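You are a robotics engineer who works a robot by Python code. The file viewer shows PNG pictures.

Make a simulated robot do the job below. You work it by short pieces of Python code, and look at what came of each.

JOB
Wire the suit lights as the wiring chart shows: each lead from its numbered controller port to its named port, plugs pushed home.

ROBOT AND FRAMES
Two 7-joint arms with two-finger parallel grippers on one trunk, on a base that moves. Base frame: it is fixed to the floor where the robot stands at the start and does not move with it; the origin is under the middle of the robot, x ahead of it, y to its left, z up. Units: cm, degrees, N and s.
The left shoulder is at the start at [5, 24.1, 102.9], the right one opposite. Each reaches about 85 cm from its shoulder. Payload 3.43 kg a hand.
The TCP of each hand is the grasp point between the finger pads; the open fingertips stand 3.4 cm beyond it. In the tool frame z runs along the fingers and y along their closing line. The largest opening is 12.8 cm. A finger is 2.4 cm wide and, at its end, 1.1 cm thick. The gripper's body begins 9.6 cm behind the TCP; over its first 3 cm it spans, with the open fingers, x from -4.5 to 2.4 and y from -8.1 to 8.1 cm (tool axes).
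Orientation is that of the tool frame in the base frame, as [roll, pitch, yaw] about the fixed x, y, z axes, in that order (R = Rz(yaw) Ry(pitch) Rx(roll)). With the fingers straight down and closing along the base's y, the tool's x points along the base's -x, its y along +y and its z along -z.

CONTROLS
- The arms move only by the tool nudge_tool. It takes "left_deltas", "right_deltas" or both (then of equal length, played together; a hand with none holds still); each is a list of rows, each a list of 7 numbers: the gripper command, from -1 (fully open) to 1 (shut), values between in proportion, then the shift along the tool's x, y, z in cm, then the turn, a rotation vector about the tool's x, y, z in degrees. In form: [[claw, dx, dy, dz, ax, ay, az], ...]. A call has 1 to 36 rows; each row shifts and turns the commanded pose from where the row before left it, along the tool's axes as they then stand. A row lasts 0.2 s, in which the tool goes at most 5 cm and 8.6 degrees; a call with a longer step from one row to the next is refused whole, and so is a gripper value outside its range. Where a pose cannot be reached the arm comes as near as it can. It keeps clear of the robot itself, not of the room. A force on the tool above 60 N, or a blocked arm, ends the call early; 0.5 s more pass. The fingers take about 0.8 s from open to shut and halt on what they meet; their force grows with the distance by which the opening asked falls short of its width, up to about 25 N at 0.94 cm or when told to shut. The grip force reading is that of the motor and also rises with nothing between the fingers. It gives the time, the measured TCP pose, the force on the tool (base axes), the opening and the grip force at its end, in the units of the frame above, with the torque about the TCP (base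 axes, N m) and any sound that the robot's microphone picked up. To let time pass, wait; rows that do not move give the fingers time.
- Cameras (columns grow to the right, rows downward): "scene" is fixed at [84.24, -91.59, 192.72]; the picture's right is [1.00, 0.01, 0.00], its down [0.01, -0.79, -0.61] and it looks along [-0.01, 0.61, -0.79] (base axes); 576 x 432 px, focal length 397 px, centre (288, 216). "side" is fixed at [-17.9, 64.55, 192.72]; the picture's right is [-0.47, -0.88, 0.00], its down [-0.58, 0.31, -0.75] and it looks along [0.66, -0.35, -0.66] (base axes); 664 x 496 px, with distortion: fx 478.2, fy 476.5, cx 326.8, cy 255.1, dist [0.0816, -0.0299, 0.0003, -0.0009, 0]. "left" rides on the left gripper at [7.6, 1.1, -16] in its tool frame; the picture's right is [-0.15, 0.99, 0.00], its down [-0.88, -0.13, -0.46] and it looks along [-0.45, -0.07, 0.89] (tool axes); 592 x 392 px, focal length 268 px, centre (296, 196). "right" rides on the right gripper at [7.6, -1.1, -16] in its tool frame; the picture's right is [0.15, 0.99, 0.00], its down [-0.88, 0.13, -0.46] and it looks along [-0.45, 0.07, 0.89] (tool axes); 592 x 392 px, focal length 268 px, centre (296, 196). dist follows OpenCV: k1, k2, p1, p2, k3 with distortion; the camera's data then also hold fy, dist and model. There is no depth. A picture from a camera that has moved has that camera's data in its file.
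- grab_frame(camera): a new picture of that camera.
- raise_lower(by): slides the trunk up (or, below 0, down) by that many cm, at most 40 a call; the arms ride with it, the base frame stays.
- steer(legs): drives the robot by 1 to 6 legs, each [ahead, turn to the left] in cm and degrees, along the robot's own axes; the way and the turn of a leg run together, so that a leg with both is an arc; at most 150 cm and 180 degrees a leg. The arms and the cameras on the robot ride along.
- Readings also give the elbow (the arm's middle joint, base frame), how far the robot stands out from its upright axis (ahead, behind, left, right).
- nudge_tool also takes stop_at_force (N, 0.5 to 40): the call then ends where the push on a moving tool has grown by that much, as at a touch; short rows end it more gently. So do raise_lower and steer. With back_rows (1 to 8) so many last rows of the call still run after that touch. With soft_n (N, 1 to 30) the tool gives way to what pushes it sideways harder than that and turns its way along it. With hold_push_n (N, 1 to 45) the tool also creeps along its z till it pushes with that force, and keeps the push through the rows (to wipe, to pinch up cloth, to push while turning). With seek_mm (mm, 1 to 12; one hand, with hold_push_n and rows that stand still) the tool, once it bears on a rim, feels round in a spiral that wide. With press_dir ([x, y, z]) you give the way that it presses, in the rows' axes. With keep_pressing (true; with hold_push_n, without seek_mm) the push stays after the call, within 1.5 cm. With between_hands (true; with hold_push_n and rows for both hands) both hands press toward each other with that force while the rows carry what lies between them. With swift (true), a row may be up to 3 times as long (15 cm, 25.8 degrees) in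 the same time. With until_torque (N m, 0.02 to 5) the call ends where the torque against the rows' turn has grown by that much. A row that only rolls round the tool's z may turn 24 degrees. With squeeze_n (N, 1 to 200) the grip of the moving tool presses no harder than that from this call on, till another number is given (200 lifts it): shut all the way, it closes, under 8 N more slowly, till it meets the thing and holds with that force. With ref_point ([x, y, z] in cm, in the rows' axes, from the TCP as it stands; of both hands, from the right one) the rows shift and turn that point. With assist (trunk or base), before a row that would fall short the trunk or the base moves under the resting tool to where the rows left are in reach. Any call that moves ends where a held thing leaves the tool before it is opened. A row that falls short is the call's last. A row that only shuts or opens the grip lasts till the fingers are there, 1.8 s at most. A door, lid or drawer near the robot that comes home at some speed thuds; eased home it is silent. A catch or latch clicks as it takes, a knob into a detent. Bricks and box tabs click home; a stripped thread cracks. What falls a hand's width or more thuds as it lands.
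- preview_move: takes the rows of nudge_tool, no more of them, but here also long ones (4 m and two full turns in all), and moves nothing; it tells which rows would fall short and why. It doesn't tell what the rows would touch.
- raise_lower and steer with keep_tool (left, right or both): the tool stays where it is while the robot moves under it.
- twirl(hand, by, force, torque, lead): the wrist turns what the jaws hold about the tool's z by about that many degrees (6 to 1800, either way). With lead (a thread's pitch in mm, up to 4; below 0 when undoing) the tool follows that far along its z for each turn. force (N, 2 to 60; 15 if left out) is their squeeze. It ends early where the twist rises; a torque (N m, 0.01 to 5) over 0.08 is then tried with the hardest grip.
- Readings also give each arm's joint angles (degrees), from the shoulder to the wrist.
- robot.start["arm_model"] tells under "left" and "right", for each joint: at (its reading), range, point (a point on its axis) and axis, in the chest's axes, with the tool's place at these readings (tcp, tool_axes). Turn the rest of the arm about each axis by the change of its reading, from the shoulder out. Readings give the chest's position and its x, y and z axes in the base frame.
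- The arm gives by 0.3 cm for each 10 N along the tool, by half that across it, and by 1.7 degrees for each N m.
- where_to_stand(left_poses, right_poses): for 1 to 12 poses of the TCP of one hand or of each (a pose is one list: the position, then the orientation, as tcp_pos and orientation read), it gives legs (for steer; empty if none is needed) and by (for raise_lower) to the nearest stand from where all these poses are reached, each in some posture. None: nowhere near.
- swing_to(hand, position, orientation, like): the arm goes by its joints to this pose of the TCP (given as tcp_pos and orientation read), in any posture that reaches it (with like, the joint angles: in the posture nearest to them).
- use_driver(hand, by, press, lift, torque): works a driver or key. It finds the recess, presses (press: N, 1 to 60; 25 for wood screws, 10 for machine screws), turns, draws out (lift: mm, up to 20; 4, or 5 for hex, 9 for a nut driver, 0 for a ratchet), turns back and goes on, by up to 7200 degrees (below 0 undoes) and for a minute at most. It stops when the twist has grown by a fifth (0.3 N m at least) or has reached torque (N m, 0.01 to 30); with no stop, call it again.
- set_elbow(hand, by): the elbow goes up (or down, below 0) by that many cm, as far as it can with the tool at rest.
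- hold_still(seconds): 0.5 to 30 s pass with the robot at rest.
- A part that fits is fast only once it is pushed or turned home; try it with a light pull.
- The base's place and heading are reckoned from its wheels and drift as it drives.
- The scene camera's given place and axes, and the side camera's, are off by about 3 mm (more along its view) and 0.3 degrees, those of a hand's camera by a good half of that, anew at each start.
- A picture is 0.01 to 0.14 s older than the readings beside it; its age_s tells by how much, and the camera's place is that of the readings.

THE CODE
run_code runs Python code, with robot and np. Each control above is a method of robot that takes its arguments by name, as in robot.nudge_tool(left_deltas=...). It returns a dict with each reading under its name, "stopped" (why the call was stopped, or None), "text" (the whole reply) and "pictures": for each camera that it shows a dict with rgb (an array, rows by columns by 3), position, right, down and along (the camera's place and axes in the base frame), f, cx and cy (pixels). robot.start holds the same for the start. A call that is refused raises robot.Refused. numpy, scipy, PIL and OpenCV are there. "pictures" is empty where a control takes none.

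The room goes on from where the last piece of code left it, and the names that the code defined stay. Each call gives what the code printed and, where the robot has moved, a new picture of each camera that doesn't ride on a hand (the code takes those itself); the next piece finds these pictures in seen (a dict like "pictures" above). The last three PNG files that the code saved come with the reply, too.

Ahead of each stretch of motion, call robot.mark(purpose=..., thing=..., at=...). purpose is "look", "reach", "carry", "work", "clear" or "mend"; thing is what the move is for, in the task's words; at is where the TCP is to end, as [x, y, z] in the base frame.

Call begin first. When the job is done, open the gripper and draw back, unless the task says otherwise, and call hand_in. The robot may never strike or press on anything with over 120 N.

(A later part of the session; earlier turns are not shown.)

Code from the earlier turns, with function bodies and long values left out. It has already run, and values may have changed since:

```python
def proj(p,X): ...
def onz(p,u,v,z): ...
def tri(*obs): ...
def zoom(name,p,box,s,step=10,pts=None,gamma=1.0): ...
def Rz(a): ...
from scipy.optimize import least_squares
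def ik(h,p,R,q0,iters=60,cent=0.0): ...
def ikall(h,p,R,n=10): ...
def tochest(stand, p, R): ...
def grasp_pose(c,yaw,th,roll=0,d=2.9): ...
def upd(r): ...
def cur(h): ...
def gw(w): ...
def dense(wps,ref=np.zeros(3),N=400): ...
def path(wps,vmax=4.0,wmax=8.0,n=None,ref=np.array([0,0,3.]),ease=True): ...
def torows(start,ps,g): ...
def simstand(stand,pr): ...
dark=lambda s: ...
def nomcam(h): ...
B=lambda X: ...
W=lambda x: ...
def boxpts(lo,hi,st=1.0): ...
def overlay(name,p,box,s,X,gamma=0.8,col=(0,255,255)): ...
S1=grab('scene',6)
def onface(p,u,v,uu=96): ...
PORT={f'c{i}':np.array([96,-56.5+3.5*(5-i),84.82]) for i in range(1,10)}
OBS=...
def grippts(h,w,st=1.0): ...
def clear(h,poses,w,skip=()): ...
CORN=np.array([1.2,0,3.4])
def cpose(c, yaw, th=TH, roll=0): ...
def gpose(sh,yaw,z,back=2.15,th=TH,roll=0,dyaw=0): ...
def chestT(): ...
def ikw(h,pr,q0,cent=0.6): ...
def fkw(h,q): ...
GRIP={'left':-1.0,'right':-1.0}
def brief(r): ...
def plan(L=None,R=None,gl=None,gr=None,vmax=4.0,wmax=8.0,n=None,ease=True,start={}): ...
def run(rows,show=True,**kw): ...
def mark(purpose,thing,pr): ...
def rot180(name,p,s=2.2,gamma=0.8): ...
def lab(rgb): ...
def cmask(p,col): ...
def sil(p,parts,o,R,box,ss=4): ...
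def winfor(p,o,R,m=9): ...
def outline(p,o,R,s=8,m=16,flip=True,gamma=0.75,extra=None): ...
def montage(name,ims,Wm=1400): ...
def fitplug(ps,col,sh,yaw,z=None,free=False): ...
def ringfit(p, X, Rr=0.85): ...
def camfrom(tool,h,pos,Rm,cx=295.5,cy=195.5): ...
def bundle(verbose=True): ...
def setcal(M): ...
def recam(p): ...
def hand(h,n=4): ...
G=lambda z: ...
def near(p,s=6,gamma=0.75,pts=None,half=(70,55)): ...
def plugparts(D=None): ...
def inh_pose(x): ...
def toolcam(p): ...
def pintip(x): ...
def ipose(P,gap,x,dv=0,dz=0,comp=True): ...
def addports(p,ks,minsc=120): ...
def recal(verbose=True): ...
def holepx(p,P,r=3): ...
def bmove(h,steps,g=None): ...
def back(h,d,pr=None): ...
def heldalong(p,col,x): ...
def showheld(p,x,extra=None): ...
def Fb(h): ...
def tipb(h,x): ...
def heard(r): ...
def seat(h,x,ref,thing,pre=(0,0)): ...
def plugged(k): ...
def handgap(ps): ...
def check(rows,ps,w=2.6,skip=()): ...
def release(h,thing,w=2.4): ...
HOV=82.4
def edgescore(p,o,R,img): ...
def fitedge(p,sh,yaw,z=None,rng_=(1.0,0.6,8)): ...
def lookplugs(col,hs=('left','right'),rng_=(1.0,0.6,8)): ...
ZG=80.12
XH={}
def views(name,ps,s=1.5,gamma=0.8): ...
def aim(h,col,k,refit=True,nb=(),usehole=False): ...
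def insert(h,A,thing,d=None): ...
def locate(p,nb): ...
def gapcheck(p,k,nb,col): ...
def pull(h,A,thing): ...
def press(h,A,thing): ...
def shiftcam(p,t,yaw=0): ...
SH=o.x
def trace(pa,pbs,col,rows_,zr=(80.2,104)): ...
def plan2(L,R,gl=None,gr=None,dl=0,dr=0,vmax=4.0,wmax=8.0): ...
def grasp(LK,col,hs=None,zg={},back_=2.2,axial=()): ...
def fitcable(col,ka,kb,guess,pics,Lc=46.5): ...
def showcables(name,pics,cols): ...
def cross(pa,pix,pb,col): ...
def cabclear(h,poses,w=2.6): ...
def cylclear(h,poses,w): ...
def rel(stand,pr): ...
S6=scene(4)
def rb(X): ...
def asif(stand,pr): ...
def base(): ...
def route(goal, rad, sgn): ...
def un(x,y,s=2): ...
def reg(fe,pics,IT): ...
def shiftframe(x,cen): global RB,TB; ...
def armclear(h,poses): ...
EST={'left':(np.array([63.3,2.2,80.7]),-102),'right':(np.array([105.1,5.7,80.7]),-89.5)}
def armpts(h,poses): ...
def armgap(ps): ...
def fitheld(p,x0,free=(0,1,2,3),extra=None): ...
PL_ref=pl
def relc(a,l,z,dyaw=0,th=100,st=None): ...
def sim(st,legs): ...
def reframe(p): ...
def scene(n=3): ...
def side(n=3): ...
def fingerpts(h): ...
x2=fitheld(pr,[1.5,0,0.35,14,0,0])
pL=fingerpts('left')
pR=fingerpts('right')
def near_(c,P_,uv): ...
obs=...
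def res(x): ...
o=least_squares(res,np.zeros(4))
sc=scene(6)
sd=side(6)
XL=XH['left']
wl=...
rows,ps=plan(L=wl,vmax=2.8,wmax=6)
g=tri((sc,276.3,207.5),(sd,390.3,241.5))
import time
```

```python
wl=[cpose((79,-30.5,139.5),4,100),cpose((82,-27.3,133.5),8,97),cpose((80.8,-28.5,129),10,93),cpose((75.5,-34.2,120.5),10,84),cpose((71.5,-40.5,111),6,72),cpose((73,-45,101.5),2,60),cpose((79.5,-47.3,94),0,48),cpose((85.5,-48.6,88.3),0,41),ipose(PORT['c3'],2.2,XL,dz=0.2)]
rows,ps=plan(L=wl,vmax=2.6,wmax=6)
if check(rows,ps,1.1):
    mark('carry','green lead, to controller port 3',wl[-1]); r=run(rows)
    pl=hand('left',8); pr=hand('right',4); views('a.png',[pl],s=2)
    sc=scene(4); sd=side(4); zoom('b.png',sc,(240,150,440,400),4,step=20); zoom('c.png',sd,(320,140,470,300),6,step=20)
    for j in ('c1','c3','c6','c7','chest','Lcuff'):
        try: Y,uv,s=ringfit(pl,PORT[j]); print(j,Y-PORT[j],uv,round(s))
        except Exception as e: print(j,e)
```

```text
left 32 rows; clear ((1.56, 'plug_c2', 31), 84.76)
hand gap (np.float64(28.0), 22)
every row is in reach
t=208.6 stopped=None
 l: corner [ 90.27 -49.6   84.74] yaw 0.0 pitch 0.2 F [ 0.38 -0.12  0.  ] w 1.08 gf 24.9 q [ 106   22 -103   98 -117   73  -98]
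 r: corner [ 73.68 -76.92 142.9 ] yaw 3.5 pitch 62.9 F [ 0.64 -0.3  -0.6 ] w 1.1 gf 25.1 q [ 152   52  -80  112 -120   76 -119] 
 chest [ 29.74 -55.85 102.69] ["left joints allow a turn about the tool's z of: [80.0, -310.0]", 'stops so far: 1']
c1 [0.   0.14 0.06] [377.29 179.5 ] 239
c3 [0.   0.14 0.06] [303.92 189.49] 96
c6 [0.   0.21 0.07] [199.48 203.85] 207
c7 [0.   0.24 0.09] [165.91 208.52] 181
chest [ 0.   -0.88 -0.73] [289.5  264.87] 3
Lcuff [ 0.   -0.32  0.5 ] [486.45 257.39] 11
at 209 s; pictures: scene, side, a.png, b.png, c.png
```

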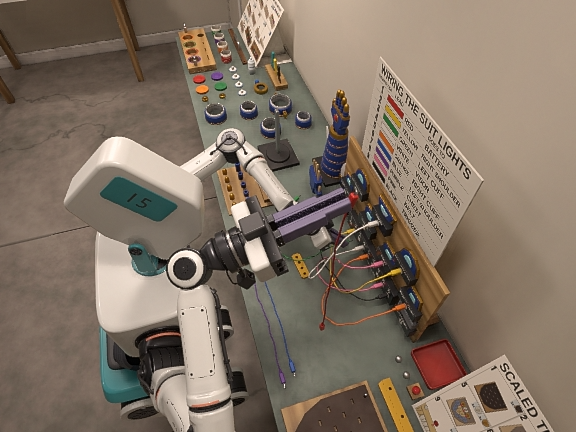

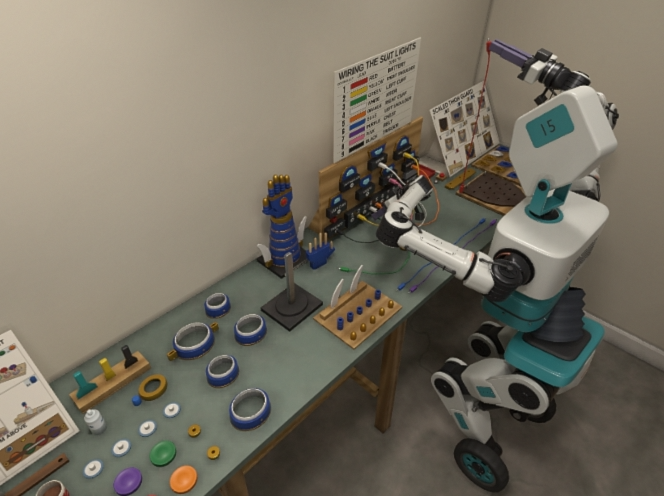

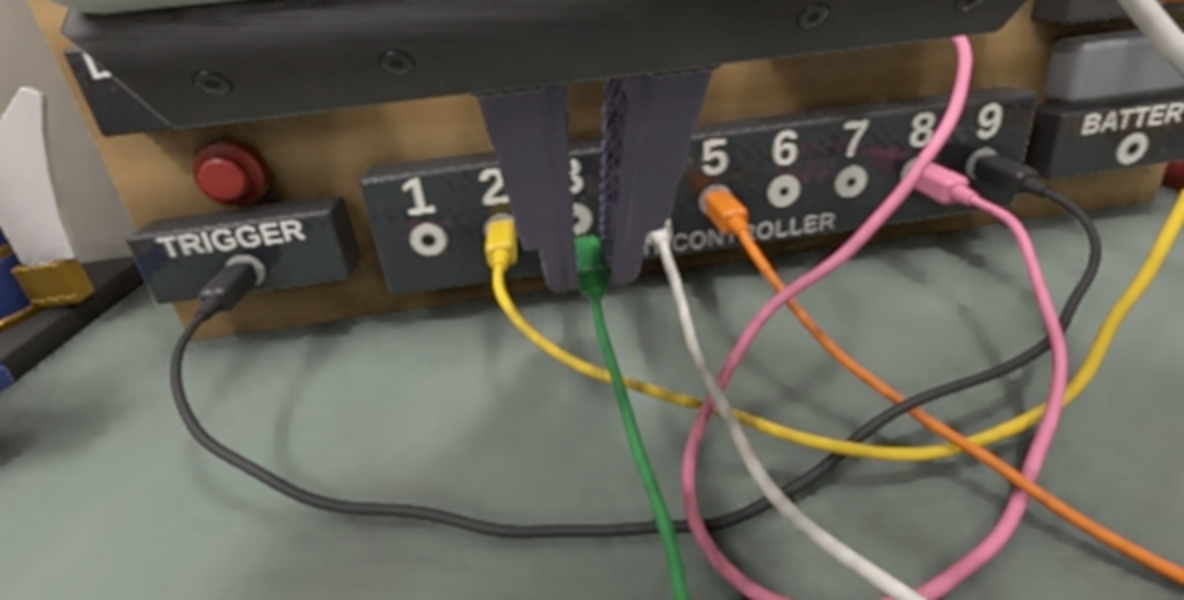

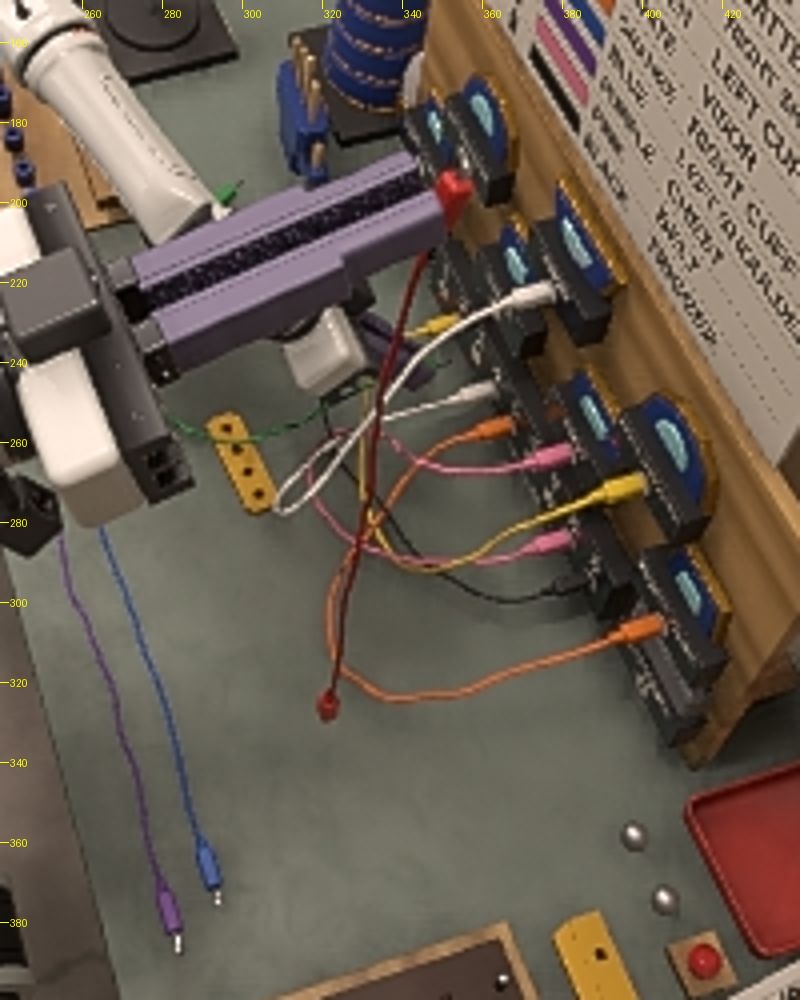

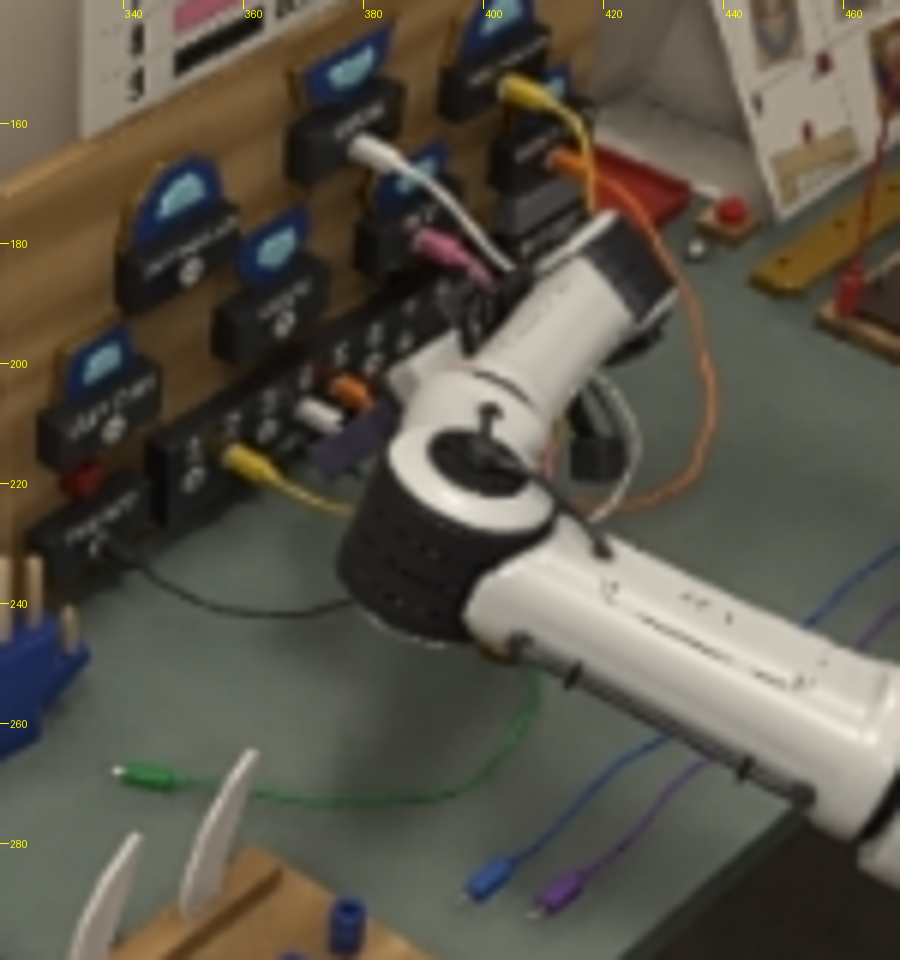

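```python
obs=[(j,ringfit(pl,PORT[j])) for j in ('c1','c6','c7','batt')]; print([(j,o[0]-PORT[j],round(o[2])) for j,o in obs])
cen=np.array([96.3,-56,0])
def res(x): return np.r_[np.concatenate([(proj(pl,W(Rz(x[2])@(PORT[j]-cen)+cen+[x[0],x[1],x[3]]))[0]-o[1])/0.2 for j,o in obs]),x[3]/0.08,x[2]/0.3]
o=least_squares(res,np.zeros(4)); print(o.x,np.round(o.fun,1))
xl=fitheld(pl,[2.5,0,0.5,0,0,0]); 
montage('a.png',[showheld(pl,XL),showheld(pl,xl),showheld(PL_ref,XL),showheld(pr,XH['right'])])
```

```text
[('c1', array([0.  , 0.14, 0.06]), 239), ('c6', array([0.  , 0.21, 0.07]), 207), ('c7', array([0.  , 0.24, 0.09]), 181), ('batt', array([0. , 0.4, 0.1]), 219)]
[0.12 0.16 0.16 0.02] [-0.2 -0.1  0.3  0.1  0.1 -0.2 -0.2  0.2  0.2  0.5]
7.4 [ 3.43 -0.13  0.17  8.28  0.    0.  ]
7.4 [ 3.43 -0.13  0.17  8.29  0.    0.  ]
7.4 [ 3.44 -0.13  0.16  8.29  0.    0.  ]
7.4 [ 3.59 -0.13  0.11  9.84  0.    0.  ]
7.4 [ 3.21 -0.11  0.25  6.45  0.    0.  ]
7.4 [ 3.21 -0.11  0.25  6.45  0.    0.  ]
at 209 s; pictures: a.png
```

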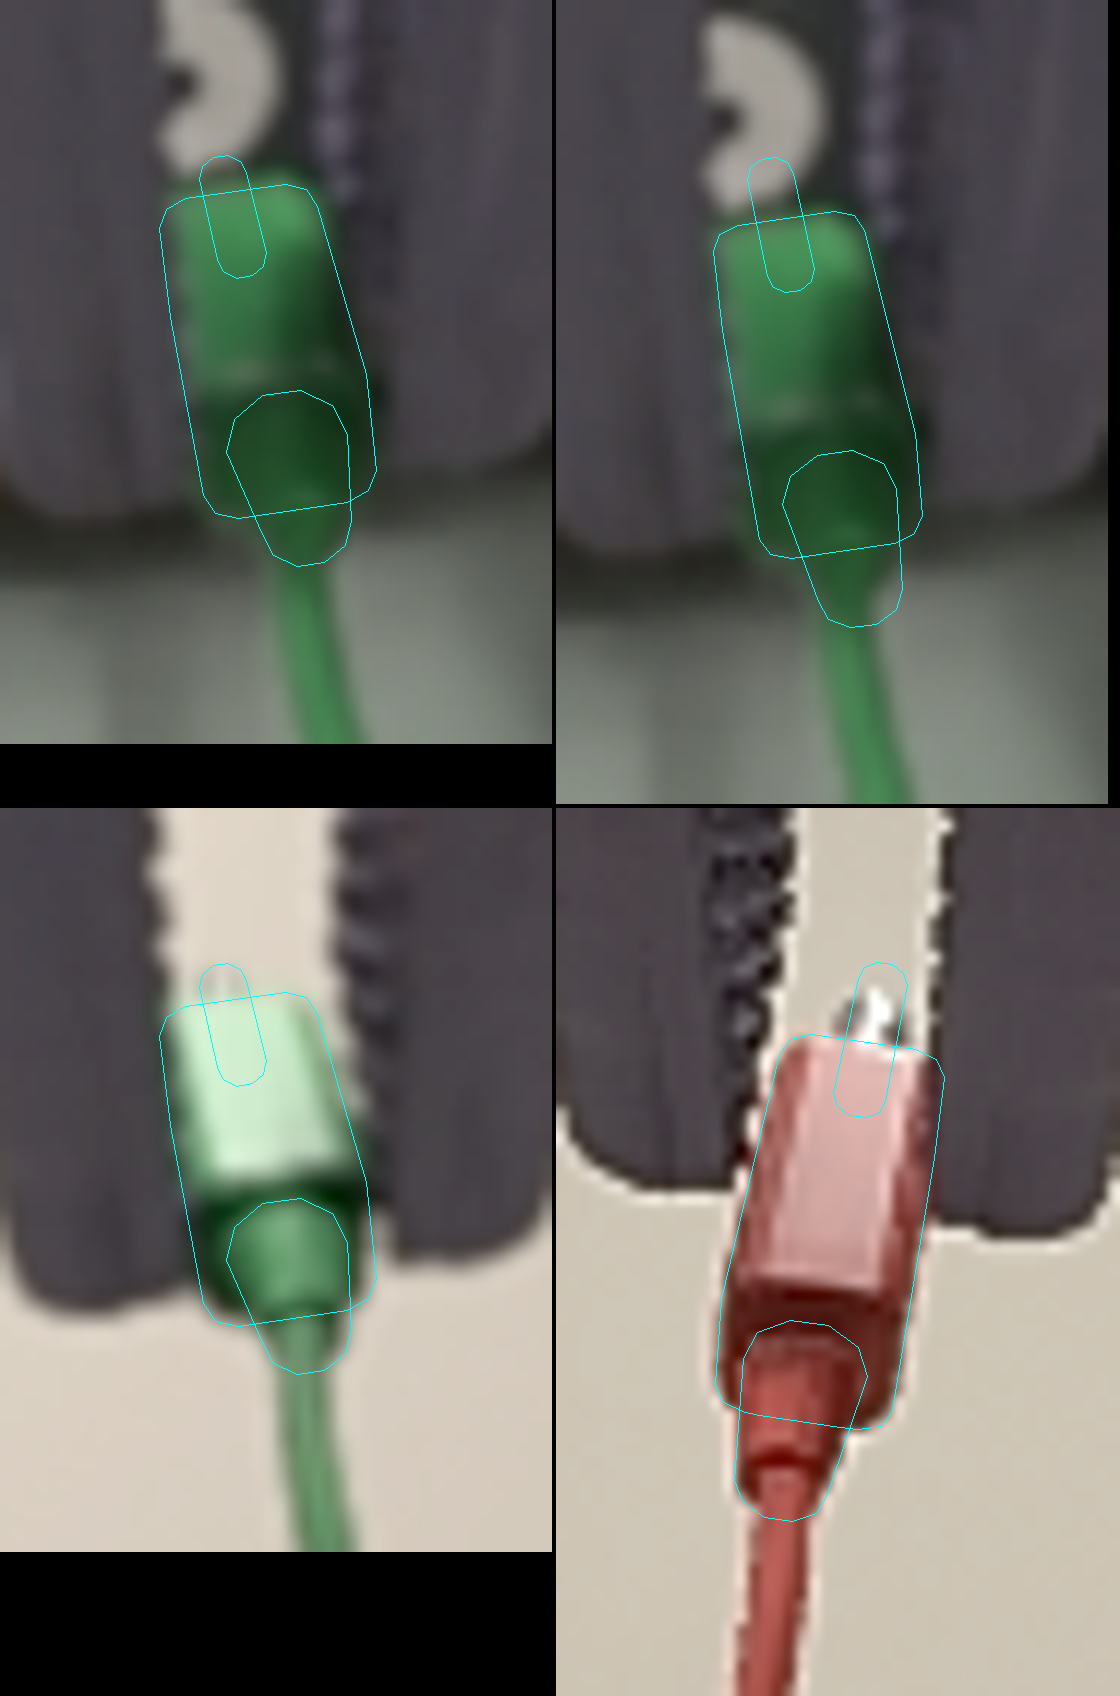

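```python
shiftframe(o.x[:3],cen)
A=aim('left','green','c3',nb=['c1','c6','c7']); A['im'].save('a.png')
ok=insert('left',A,'green lead, controller port 3'); print(ok)
pl=hand('left',6); views('b.png',[pl],s=2); montage('a.png',[A['im'],showheld(pl,A['x'])])
```

```text
left c3 held [ 2.5  -0.02  0.5 ] -> [ 2.66 -0.02  0.5 ] hole-port [ 0.   -0.03 -0.01] score 41
    c1 [0.   0.   0.02] 226    c6 [ 0.   -0.    0.01] 196    c7 [ 0.   -0.    0.02] 172
  d [ 2.21  0.19 -0.26]
fed [ 0.48 -0.1   0.02] [-1.94  0.5   0.6 ] None []
pressed [ 1.23 -0.03  0.02] [-16.09   2.48   3.3 ] None ['heard: snap'] 1.08
pulled [ 1.5  -0.07 -0.06] [ 4.8  -1.07  0.8 ] []
True
at 214 s; pictures: scene, side, b.png, a.png
```

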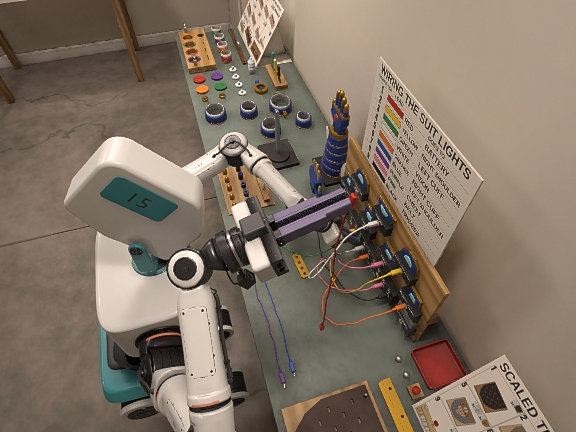

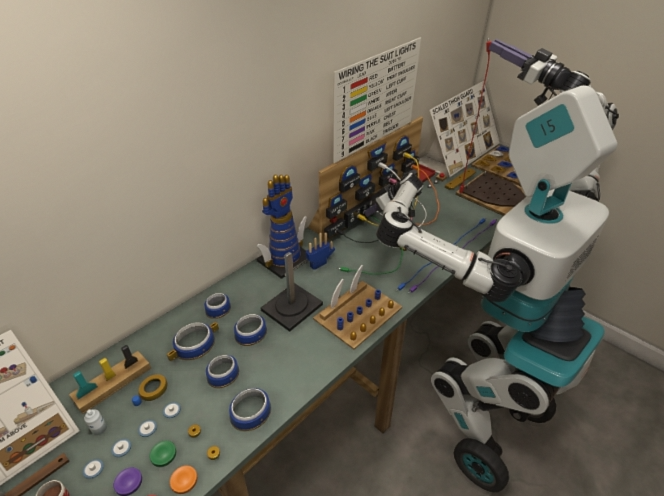

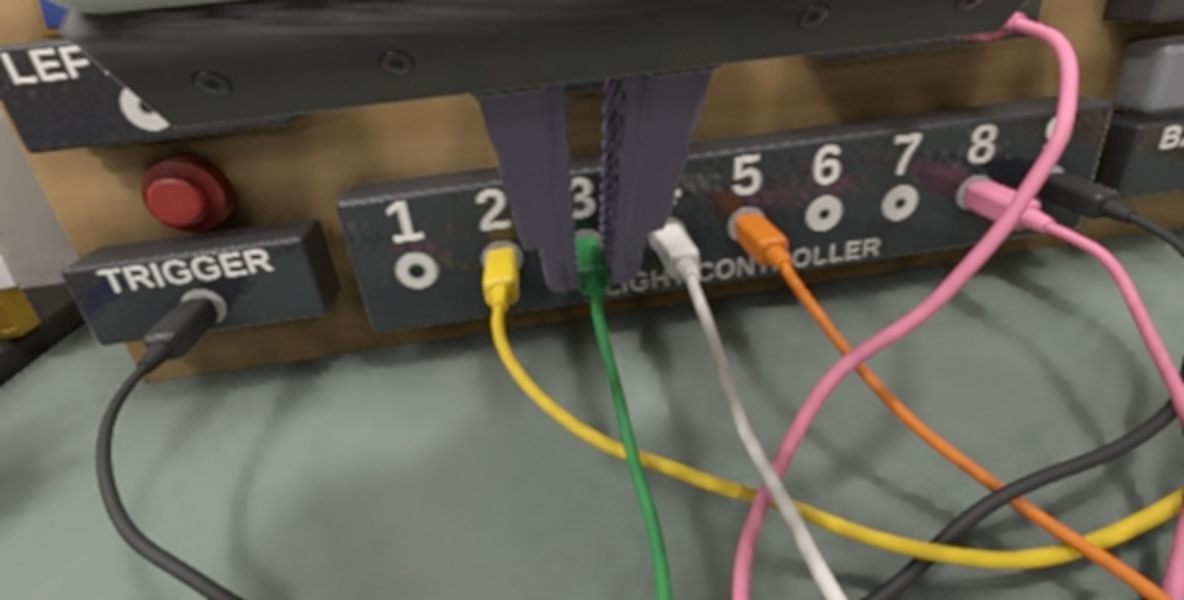

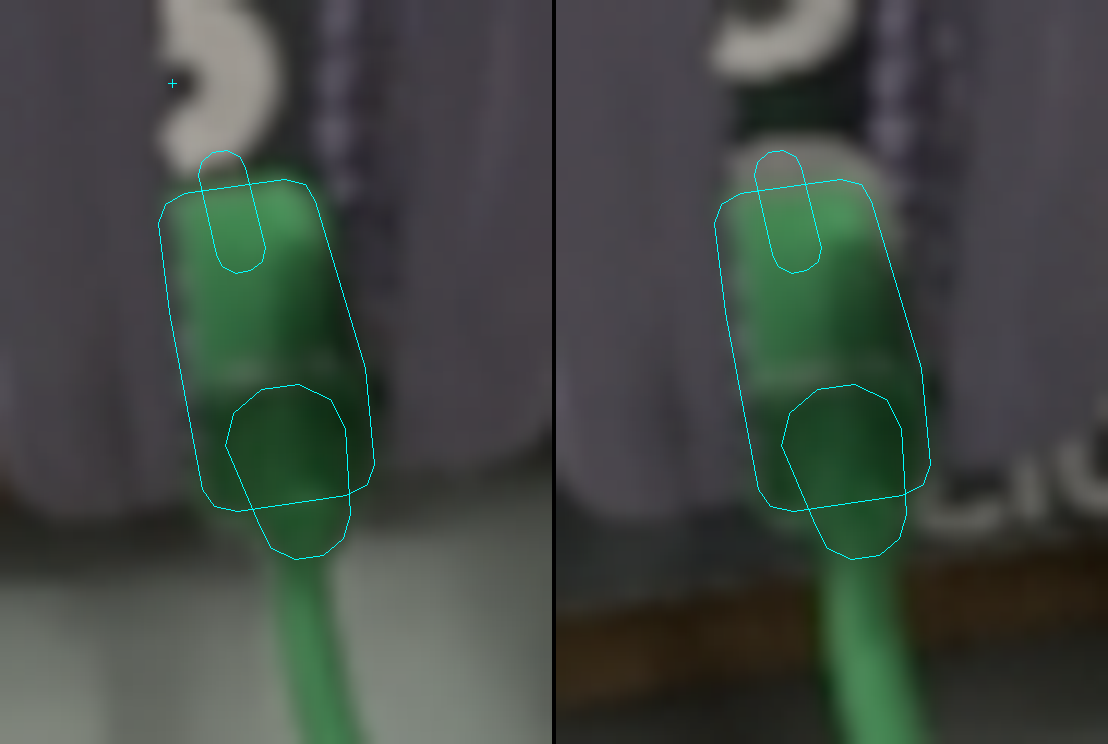

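```python
plugged('c3'); release('left','green lead, controller port 3',w=2.3)
sc=scene(6); sd=side(6)
montage('a.png',[zoom(None,sc,(280,185,310,215),18,step=5),zoom(None,sd,(332,254,362,284),18,step=5)])
print(B(onz(sd,337.8,267.8,80.66)),B(onz(sd,348,269.3,80.66)),B(onz(sc,299.5,194.5,80.66)),B(onz(sc,294,200,80.66)))
```

```text
[ 84.95 -22.94  80.66] [ 81.91 -24.82  80.66] [ 85.   -22.46  80.66] [ 82.24 -24.39  80.66]
at 215 s; pictures: scene, side, a.png
```

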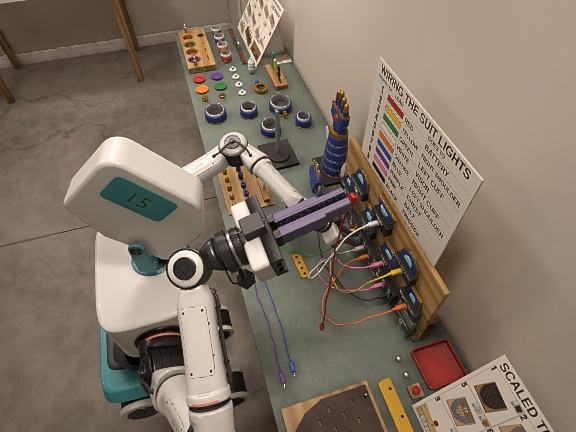

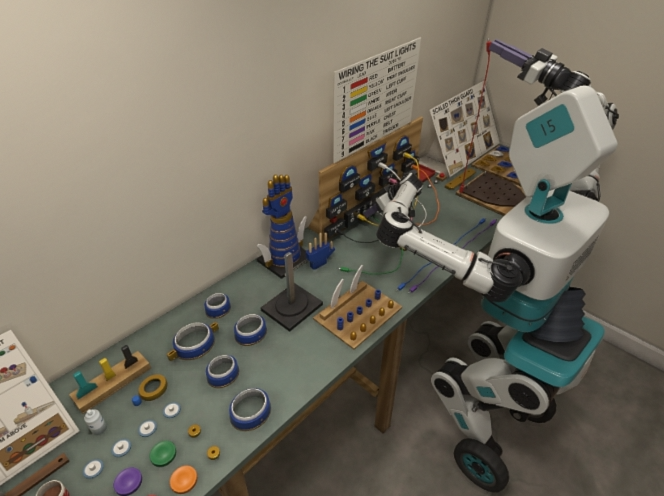

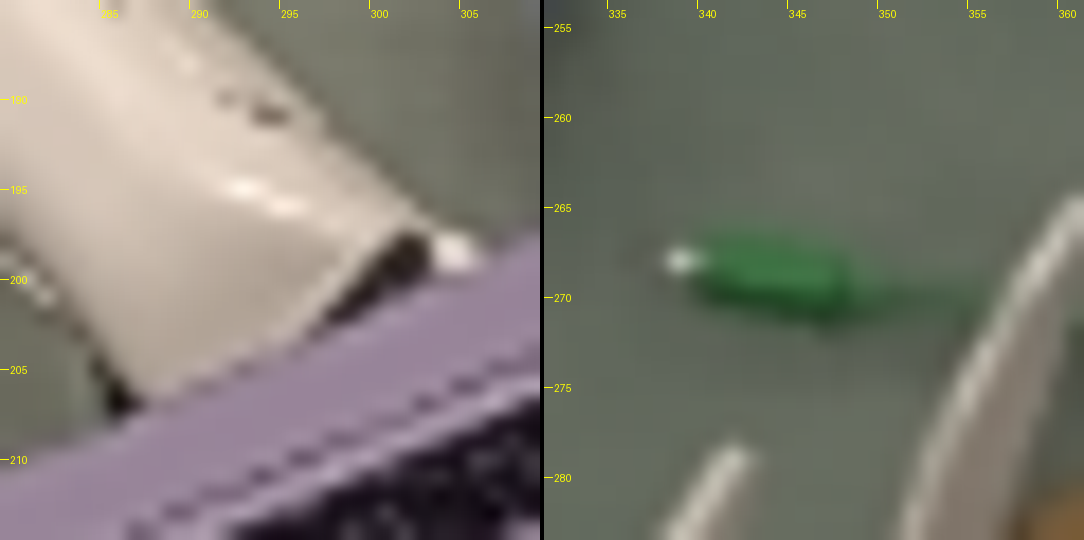

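```python
s=B(onz(sd,340.3,268.3,80.66)); s[1]+=0.1; EST['left']=(s,33.0); print(s)
hv=gpose(s,33,HOV,back=2.2)
wl=[back('left',4),cpose((86.5,-46.5,91.5),3),cpose((83,-36,91.5),20),cpose((81.8,-27,86.5),32),hv]
rows,ps=plan(L=wl,gl=gw(2.6),vmax=3.5,wmax=7)
rows['left_deltas'][0][0]=rows['left_deltas'][1][0]=rows['left_deltas'][2][0]=GRIP['left']
for r_ in rows['left_deltas']: r_[0]=gw(2.3) if r_ is rows['left_deltas'][0] or r_ is rows['left_deltas'][1] else gw(2.7)
ok=check(rows,ps,2.6,skip=('plug_c3',)); print(armclear('left',ps['left'])); print(clear('left',[gpose(s,33,ZG,back=2.2)],2.6))
```

```text
[ 84.16 -23.25  80.66]
left 13 rows; clear ((0.54, 'plug_c2', 0), 82.4)
hand gap (np.float64(30.5), 3)
every row is in reach
((8.4, 'blades', 12), 'elbow', array([ 53.63,  -7.49, 107.14]), array([ 105,   55, -105,  120, -124,   89,  -80]))
((0.43, 'blades', 0), 80.12)
at 215 s; pictures: scene, side
```

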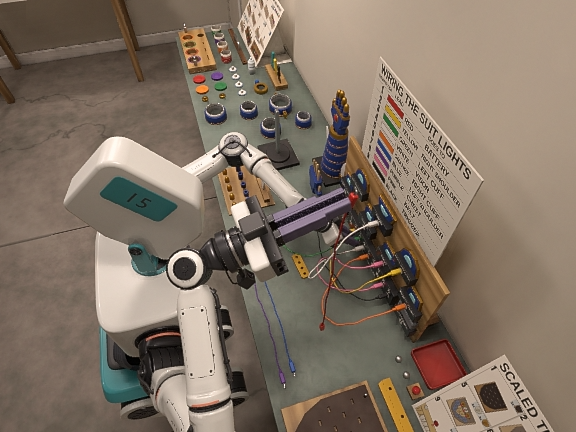

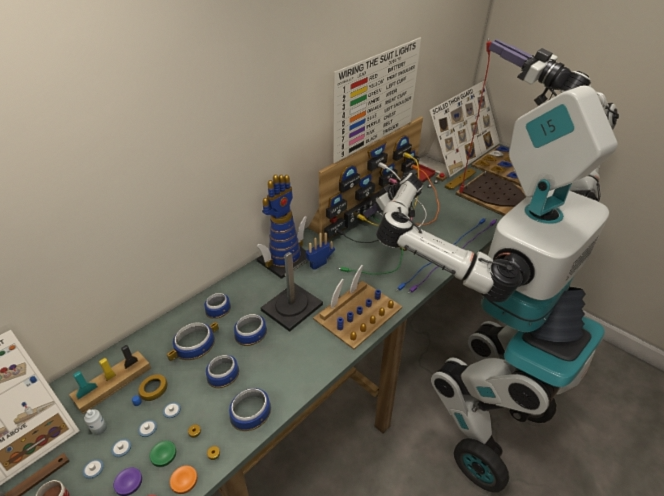

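```python
s0=reframe(shiftcam(S1,SH[:3],SH[3])) if False else None
print([k for k in ('S0','S1','S2','S3','S4','S5','S6') if k in globals()])
montage('a.png',[zoom(None,S6,(245,150,280,205),12,step=5),zoom(None,sd,(325,255,375,315),11,step=5)])
```

```text
['S0', 'S1', 'S2', 'S3', 'S4', 'S5', 'S6']
at 215 s; pictures: a.png
```

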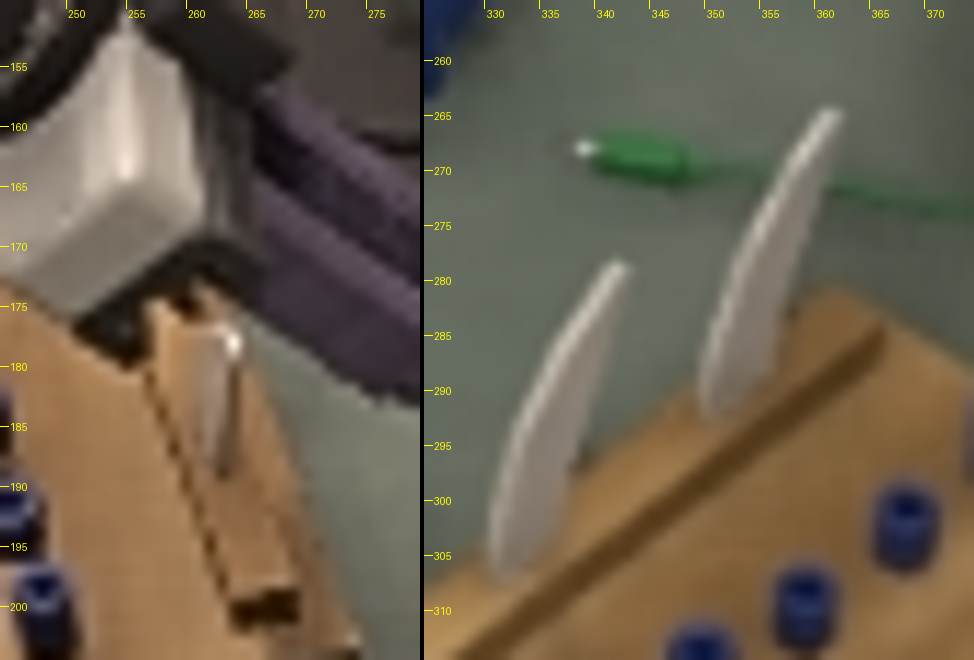

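```python
g=tri((sc,264,177.7),(sd,361.7,264.6)); T_=B(g[0]); print(T_,g[1])
OBS['blades']=([T_[0]-0.8,T_[1]-0.4,80],[T_[0]+0.8,-5,T_[2]+0.3])
for dy in (0,4,8): print(dy,clear('left',[gpose(s,33,ZG,back=2.2,dyaw=dy)],2.6,skip=('tray',)),clear('left',[gpose(s,33,ZG,back=2.2,dyaw=dy)],2.6))
print(clear('left',ps['left'][3:],2.7))
```

```text
[ 72.53 -20.44  91.61] [0.06, 0.06]
0 ((1.43, 'blades', 0), 80.12) ((1.43, 'blades', 0), 80.12)
4 ((1.85, 'blades', 0), 80.12) ((1.85, 'blades', 0), 80.12)
8 ((2.37, 'blades', 0), 80.12) ((2.37, 'blades', 0), 80.12)
((2.45, 'blades', 9), 82.4)
at 215 s; pictures: none, as the robot has not moved
```

```python
hv=gpose(s,33,HOV,back=2.2,dyaw=5)
wl=[back('left',4),cpose((86.5,-46.5,91.5),3),cpose((83.3,-36,91.5),22),cpose((82,-27,86.5),37),hv]
rows,ps=plan(L=wl,gl=gw(2.7),vmax=3.3,wmax=7)
for r_ in rows['left_deltas'][:3]: r_[0]=gw(2.3)
if check(rows,ps,2.3,skip=('plug_c3',)):
    mark('reach','green lead, free plug',hv); r=run(rows)
    LK=lookplugs('green',('left',),rng_=(1.0,0.8,12)); views('b.png',[LK['left'][2]],s=2)
```

```text
left 13 rows; clear ((0.69, 'plug_c2', 0), 82.4)
hand gap (np.float64(30.5), 3)
every row is in reach
t=217.9 stopped=None
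 l: corner [ 82.14 -24.42  82.43] yaw 38.2 pitch 0.1 F [ 0.14 -0.57 -0.3 ] w 2.69 gf 0.1 q [ 110   51 -111  118 -121   90  -74]
 r: corner [ 73.79 -76.91 142.92] yaw 3.3 pitch 62.8 F [-0.17  0.79  0.1 ] w 1.1 gf 24.7 q [ 152   52  -80  112 -120   76 -119] 
 chest [ 29.65 -55.77 102.68] ["left joints allow a turn about the tool's z of: [110.0, -270.0]", 'stops so far: 1']
left prior (array([ 84.16, -23.25,  80.66]), 33.0) fit [ 84.04 -23.21  80.66] 29.9 score 6.3 edge 0.04
at 218 s; pictures: scene, side, a.png, b.png
```

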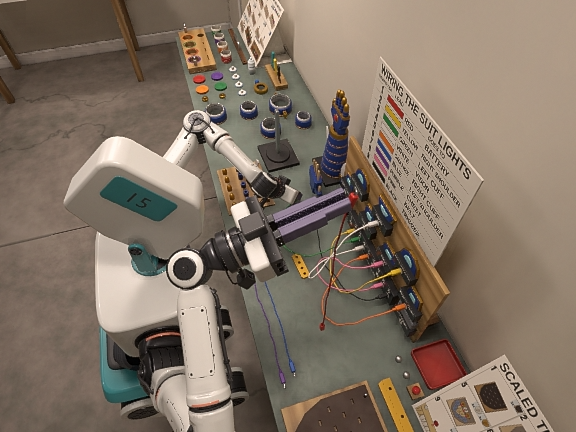

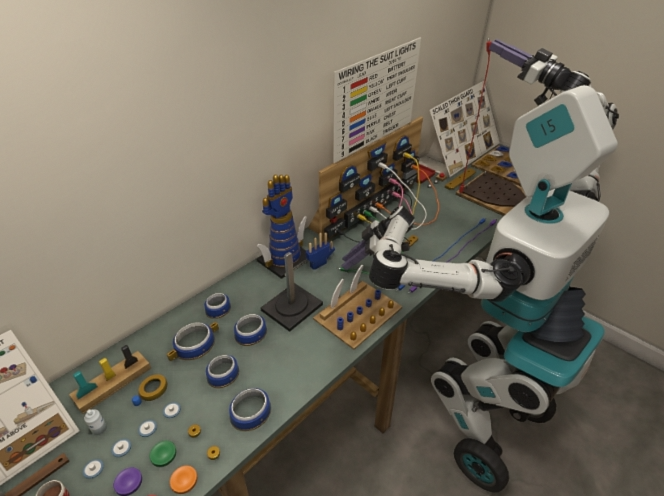

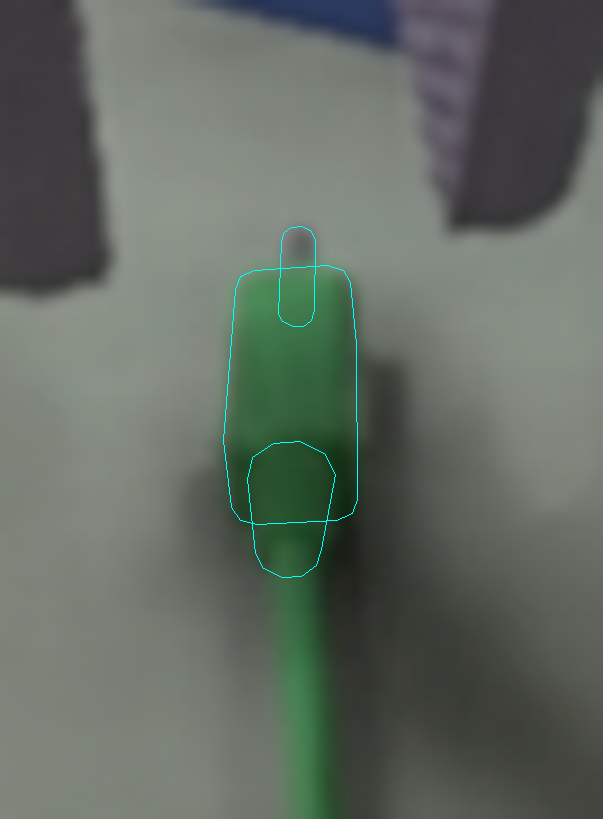

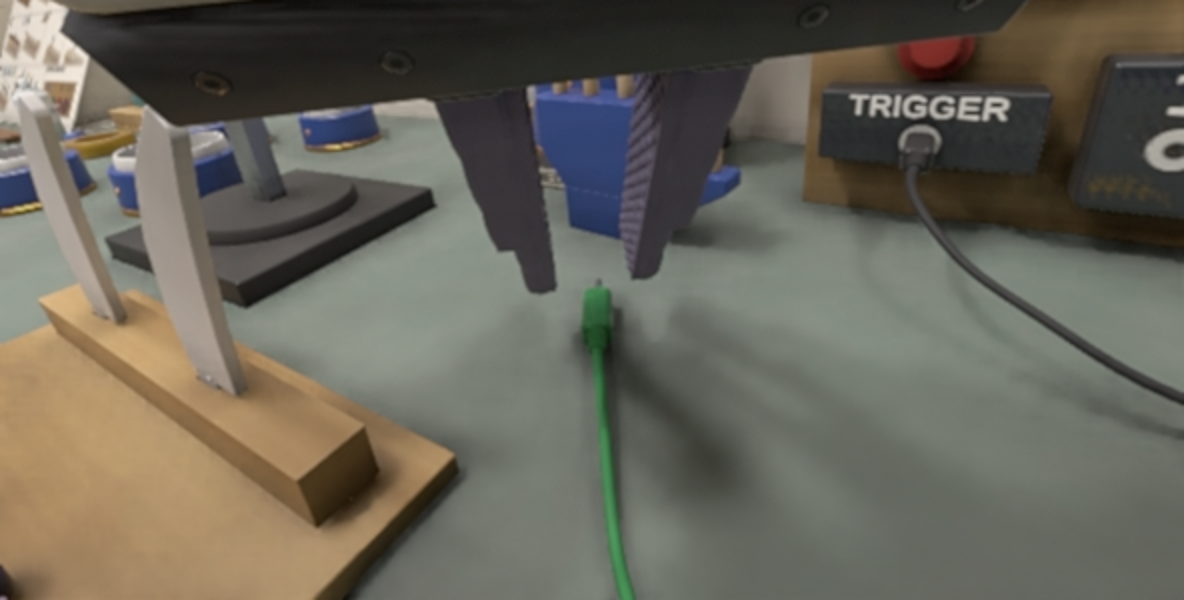

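```python
def skew(lk,dy,b=2.2):
    s,y,p=lk; a=lambda t:np.array([np.cos(np.radians(t)),np.sin(np.radians(t)),0]); return (s-b*a(y)+b*a(y+dy),y+dy,p)
LK['left']=skew(LK['left'],6)
print(grasp(LK,'green',['left']))
```

```text
t=220.1 stopped=None
 l: corner [ 82.19 -24.31  80.16] yaw 35.9 pitch -0.1 F [-0.51  0.37  0.2 ] w 1.09 gf 24.7 q [ 107   52 -112  119 -124   87  -74]
 r: corner [ 73.79 -76.88 142.94] yaw 3.3 pitch 62.9 F [ 0.33  0.73 -0.6 ] w 1.1 gf 25.0 q [ 152   52  -80  112 -120   76 -119] 
 chest [ 29.65 -55.76 102.68] ["left joints allow a turn about the tool's z of: [110.0, -280.0]", 'stops so far: 1']
left [ 2.2  -0.02  0.52  0.    0.    0.  ] misfit 0.0
True
at 220 s; pictures: scene, side, a.png
```

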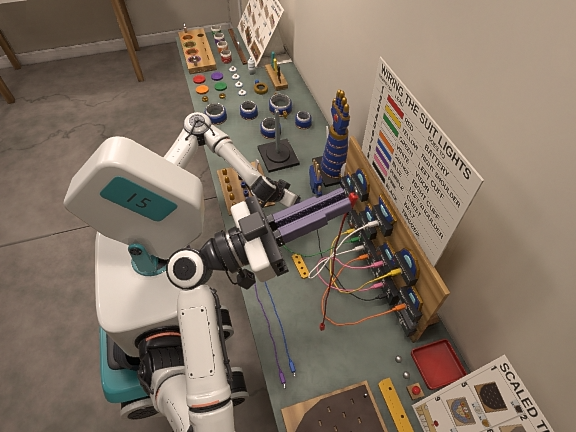

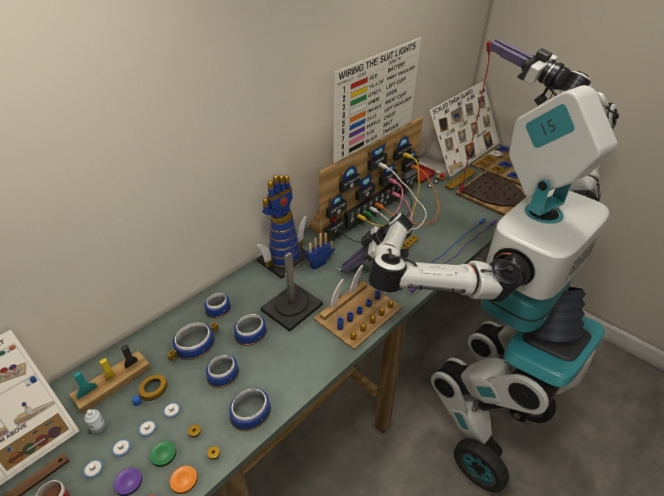

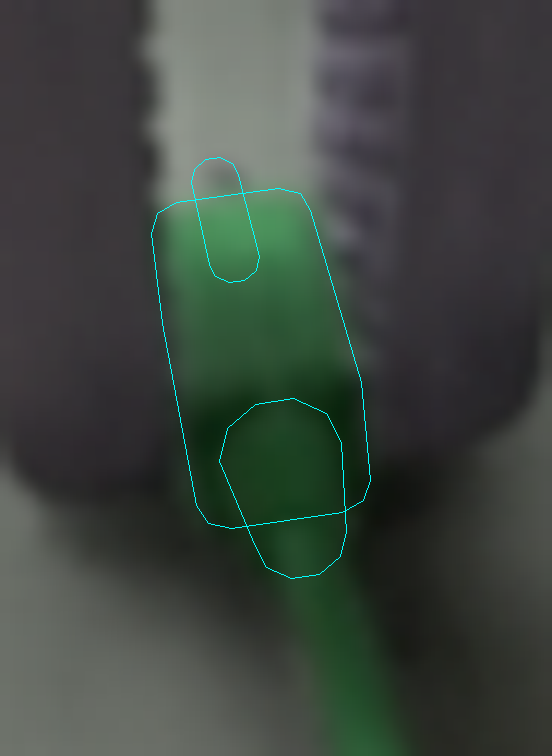

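```python
XL=XH['left']
wl=[cpose((82.8,-25.4,85),34),cpose((84.8,-29.5,91.3),20),cpose((88.3,-34.3,92.8),3),ipose(PORT['Lcuff'],1.3,XL)]
rows,ps=plan(L=wl,vmax=2.8,wmax=6)
if check(rows,ps,1.1):
    mark('carry','green lead, to LEFT CUFF',wl[-1]); r=run(rows)
    A=aim('left','green','Lcuff',nb=['c1','chest']); A['im'].save('a.png'); views('b.png',[A['p']],s=2)
    zoom('c.png',scene(4),(240,150,440,400),4,step=20)
```

```text
left 11 rows; clear ((2.11, 'blades', 0), 81.17)
hand gap (np.float64(39.1), 7)
every row is in reach
t=222.8 stopped=None
 l: corner [ 91.55 -35.05  92.19] yaw 0.3 pitch 0.3 F [-0.41 -0.29 -0.5 ] w 1.09 gf 25.0 q [ 113   44 -101  101 -107   71 -119]
 r: corner [ 73.78 -76.88 142.94] yaw 3.2 pitch 62.9 F [-0.26  0.5   0.4 ] w 1.1 gf 26.0 q [ 152   52  -80  112 -120   76 -119] 
 chest [ 29.65 -55.76 102.68] ["left joints allow a turn about the tool's z of: [50.0, -300.0]", 'stops so far: 1']
left Lcuff held [ 2.2  -0.02  0.52] -> [ 2.31 -0.02  0.52] hole-port [0.   0.02 0.03] score 77
    c1 [0.   0.06 0.06] 198    chest [0.   0.05 0.04] 225
  d [ 1.12 -0.01  0.11]
at 223 s; pictures: scene, side, a.png, b.png, c.png
```

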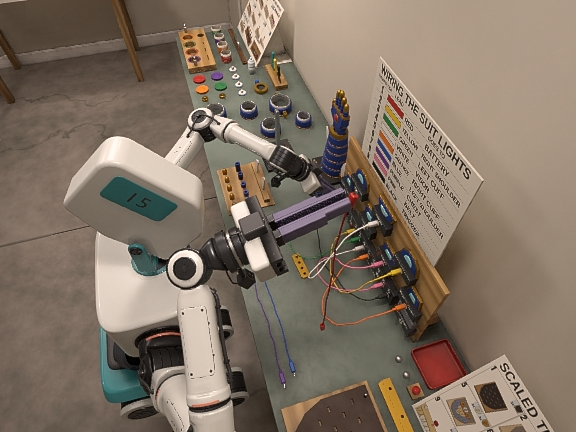

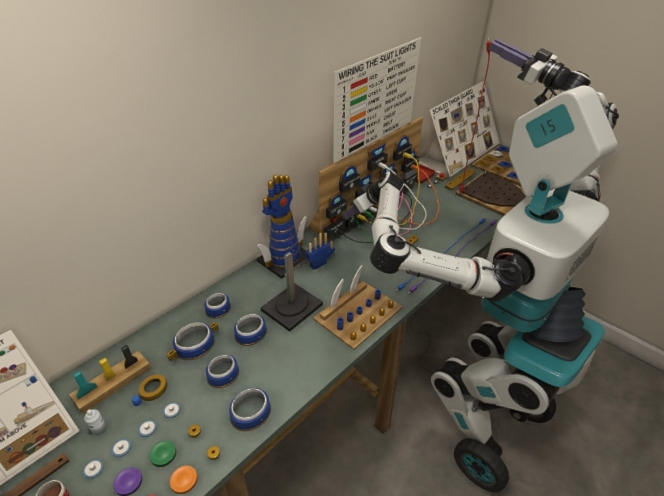

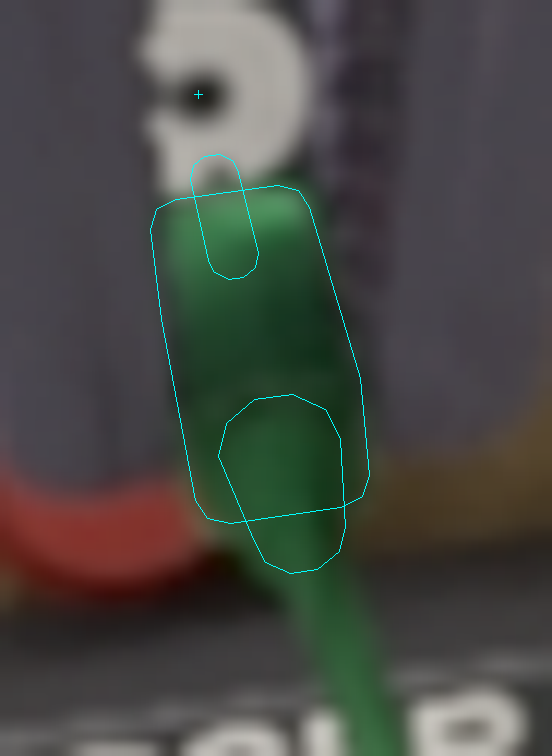

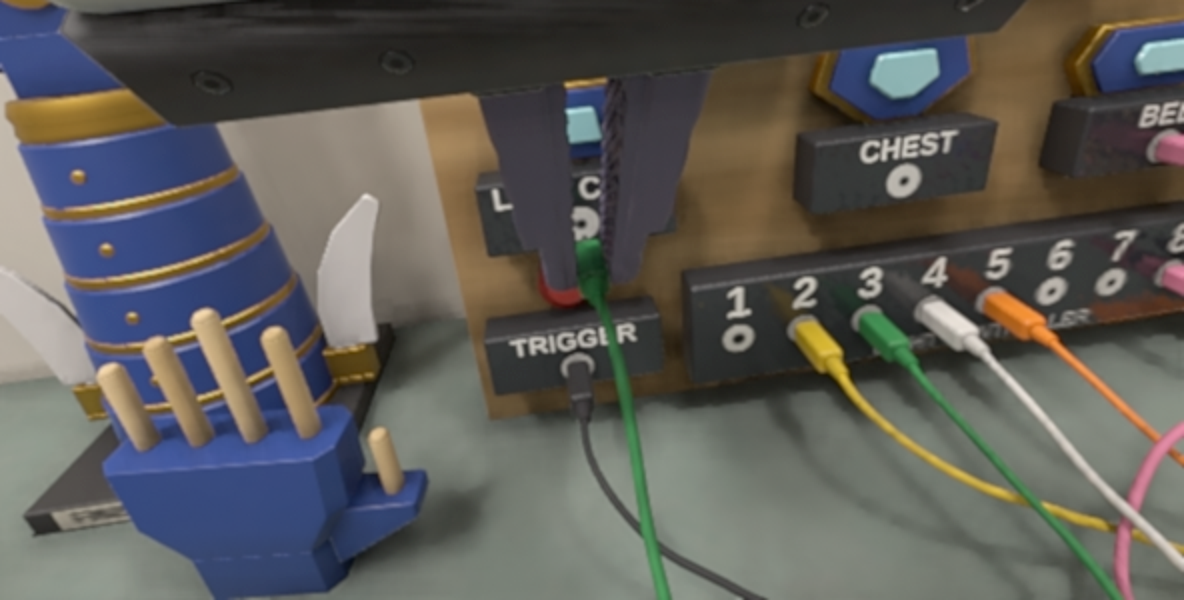

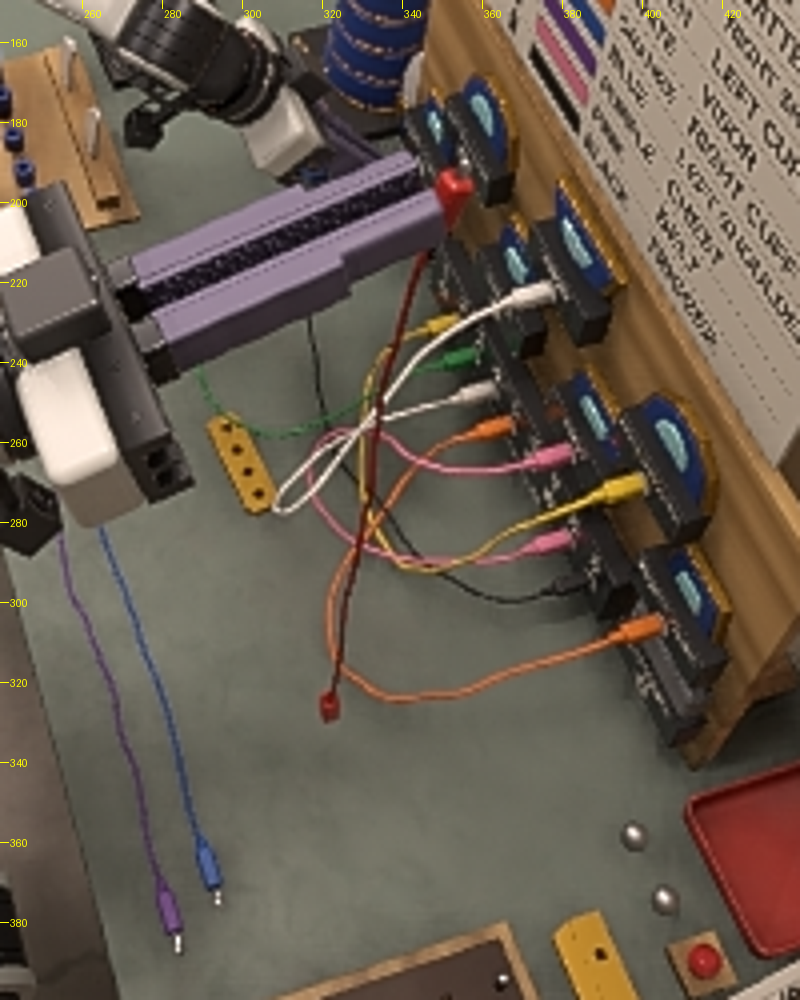

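```python
ok=insert('left',A,'green lead, LEFT CUFF',d=A['d']+[0,0,0.03]); print(ok)
pl=hand('left',6); pr=hand('right',6); montage('a.png',[showheld(pl,A['x']),showheld(pr,XH['right'])])
if ok: plugged('Lcuff'); release('left','green lead, LEFT CUFF',w=2.4)
```

```text
fed [ 0.52 -0.08 -0.02] [-2.36  2.2  -1.6 ] None []
pressed [ 1.37  0.02 -0.04] [-16.87   1.99   1.1 ] None ['heard: snap'] 1.08
pulled [ 1.3  -0.07  0.04] [ 3.71 -0.52 -0.3 ] []
True
at 228 s; pictures: scene, side, a.png
```

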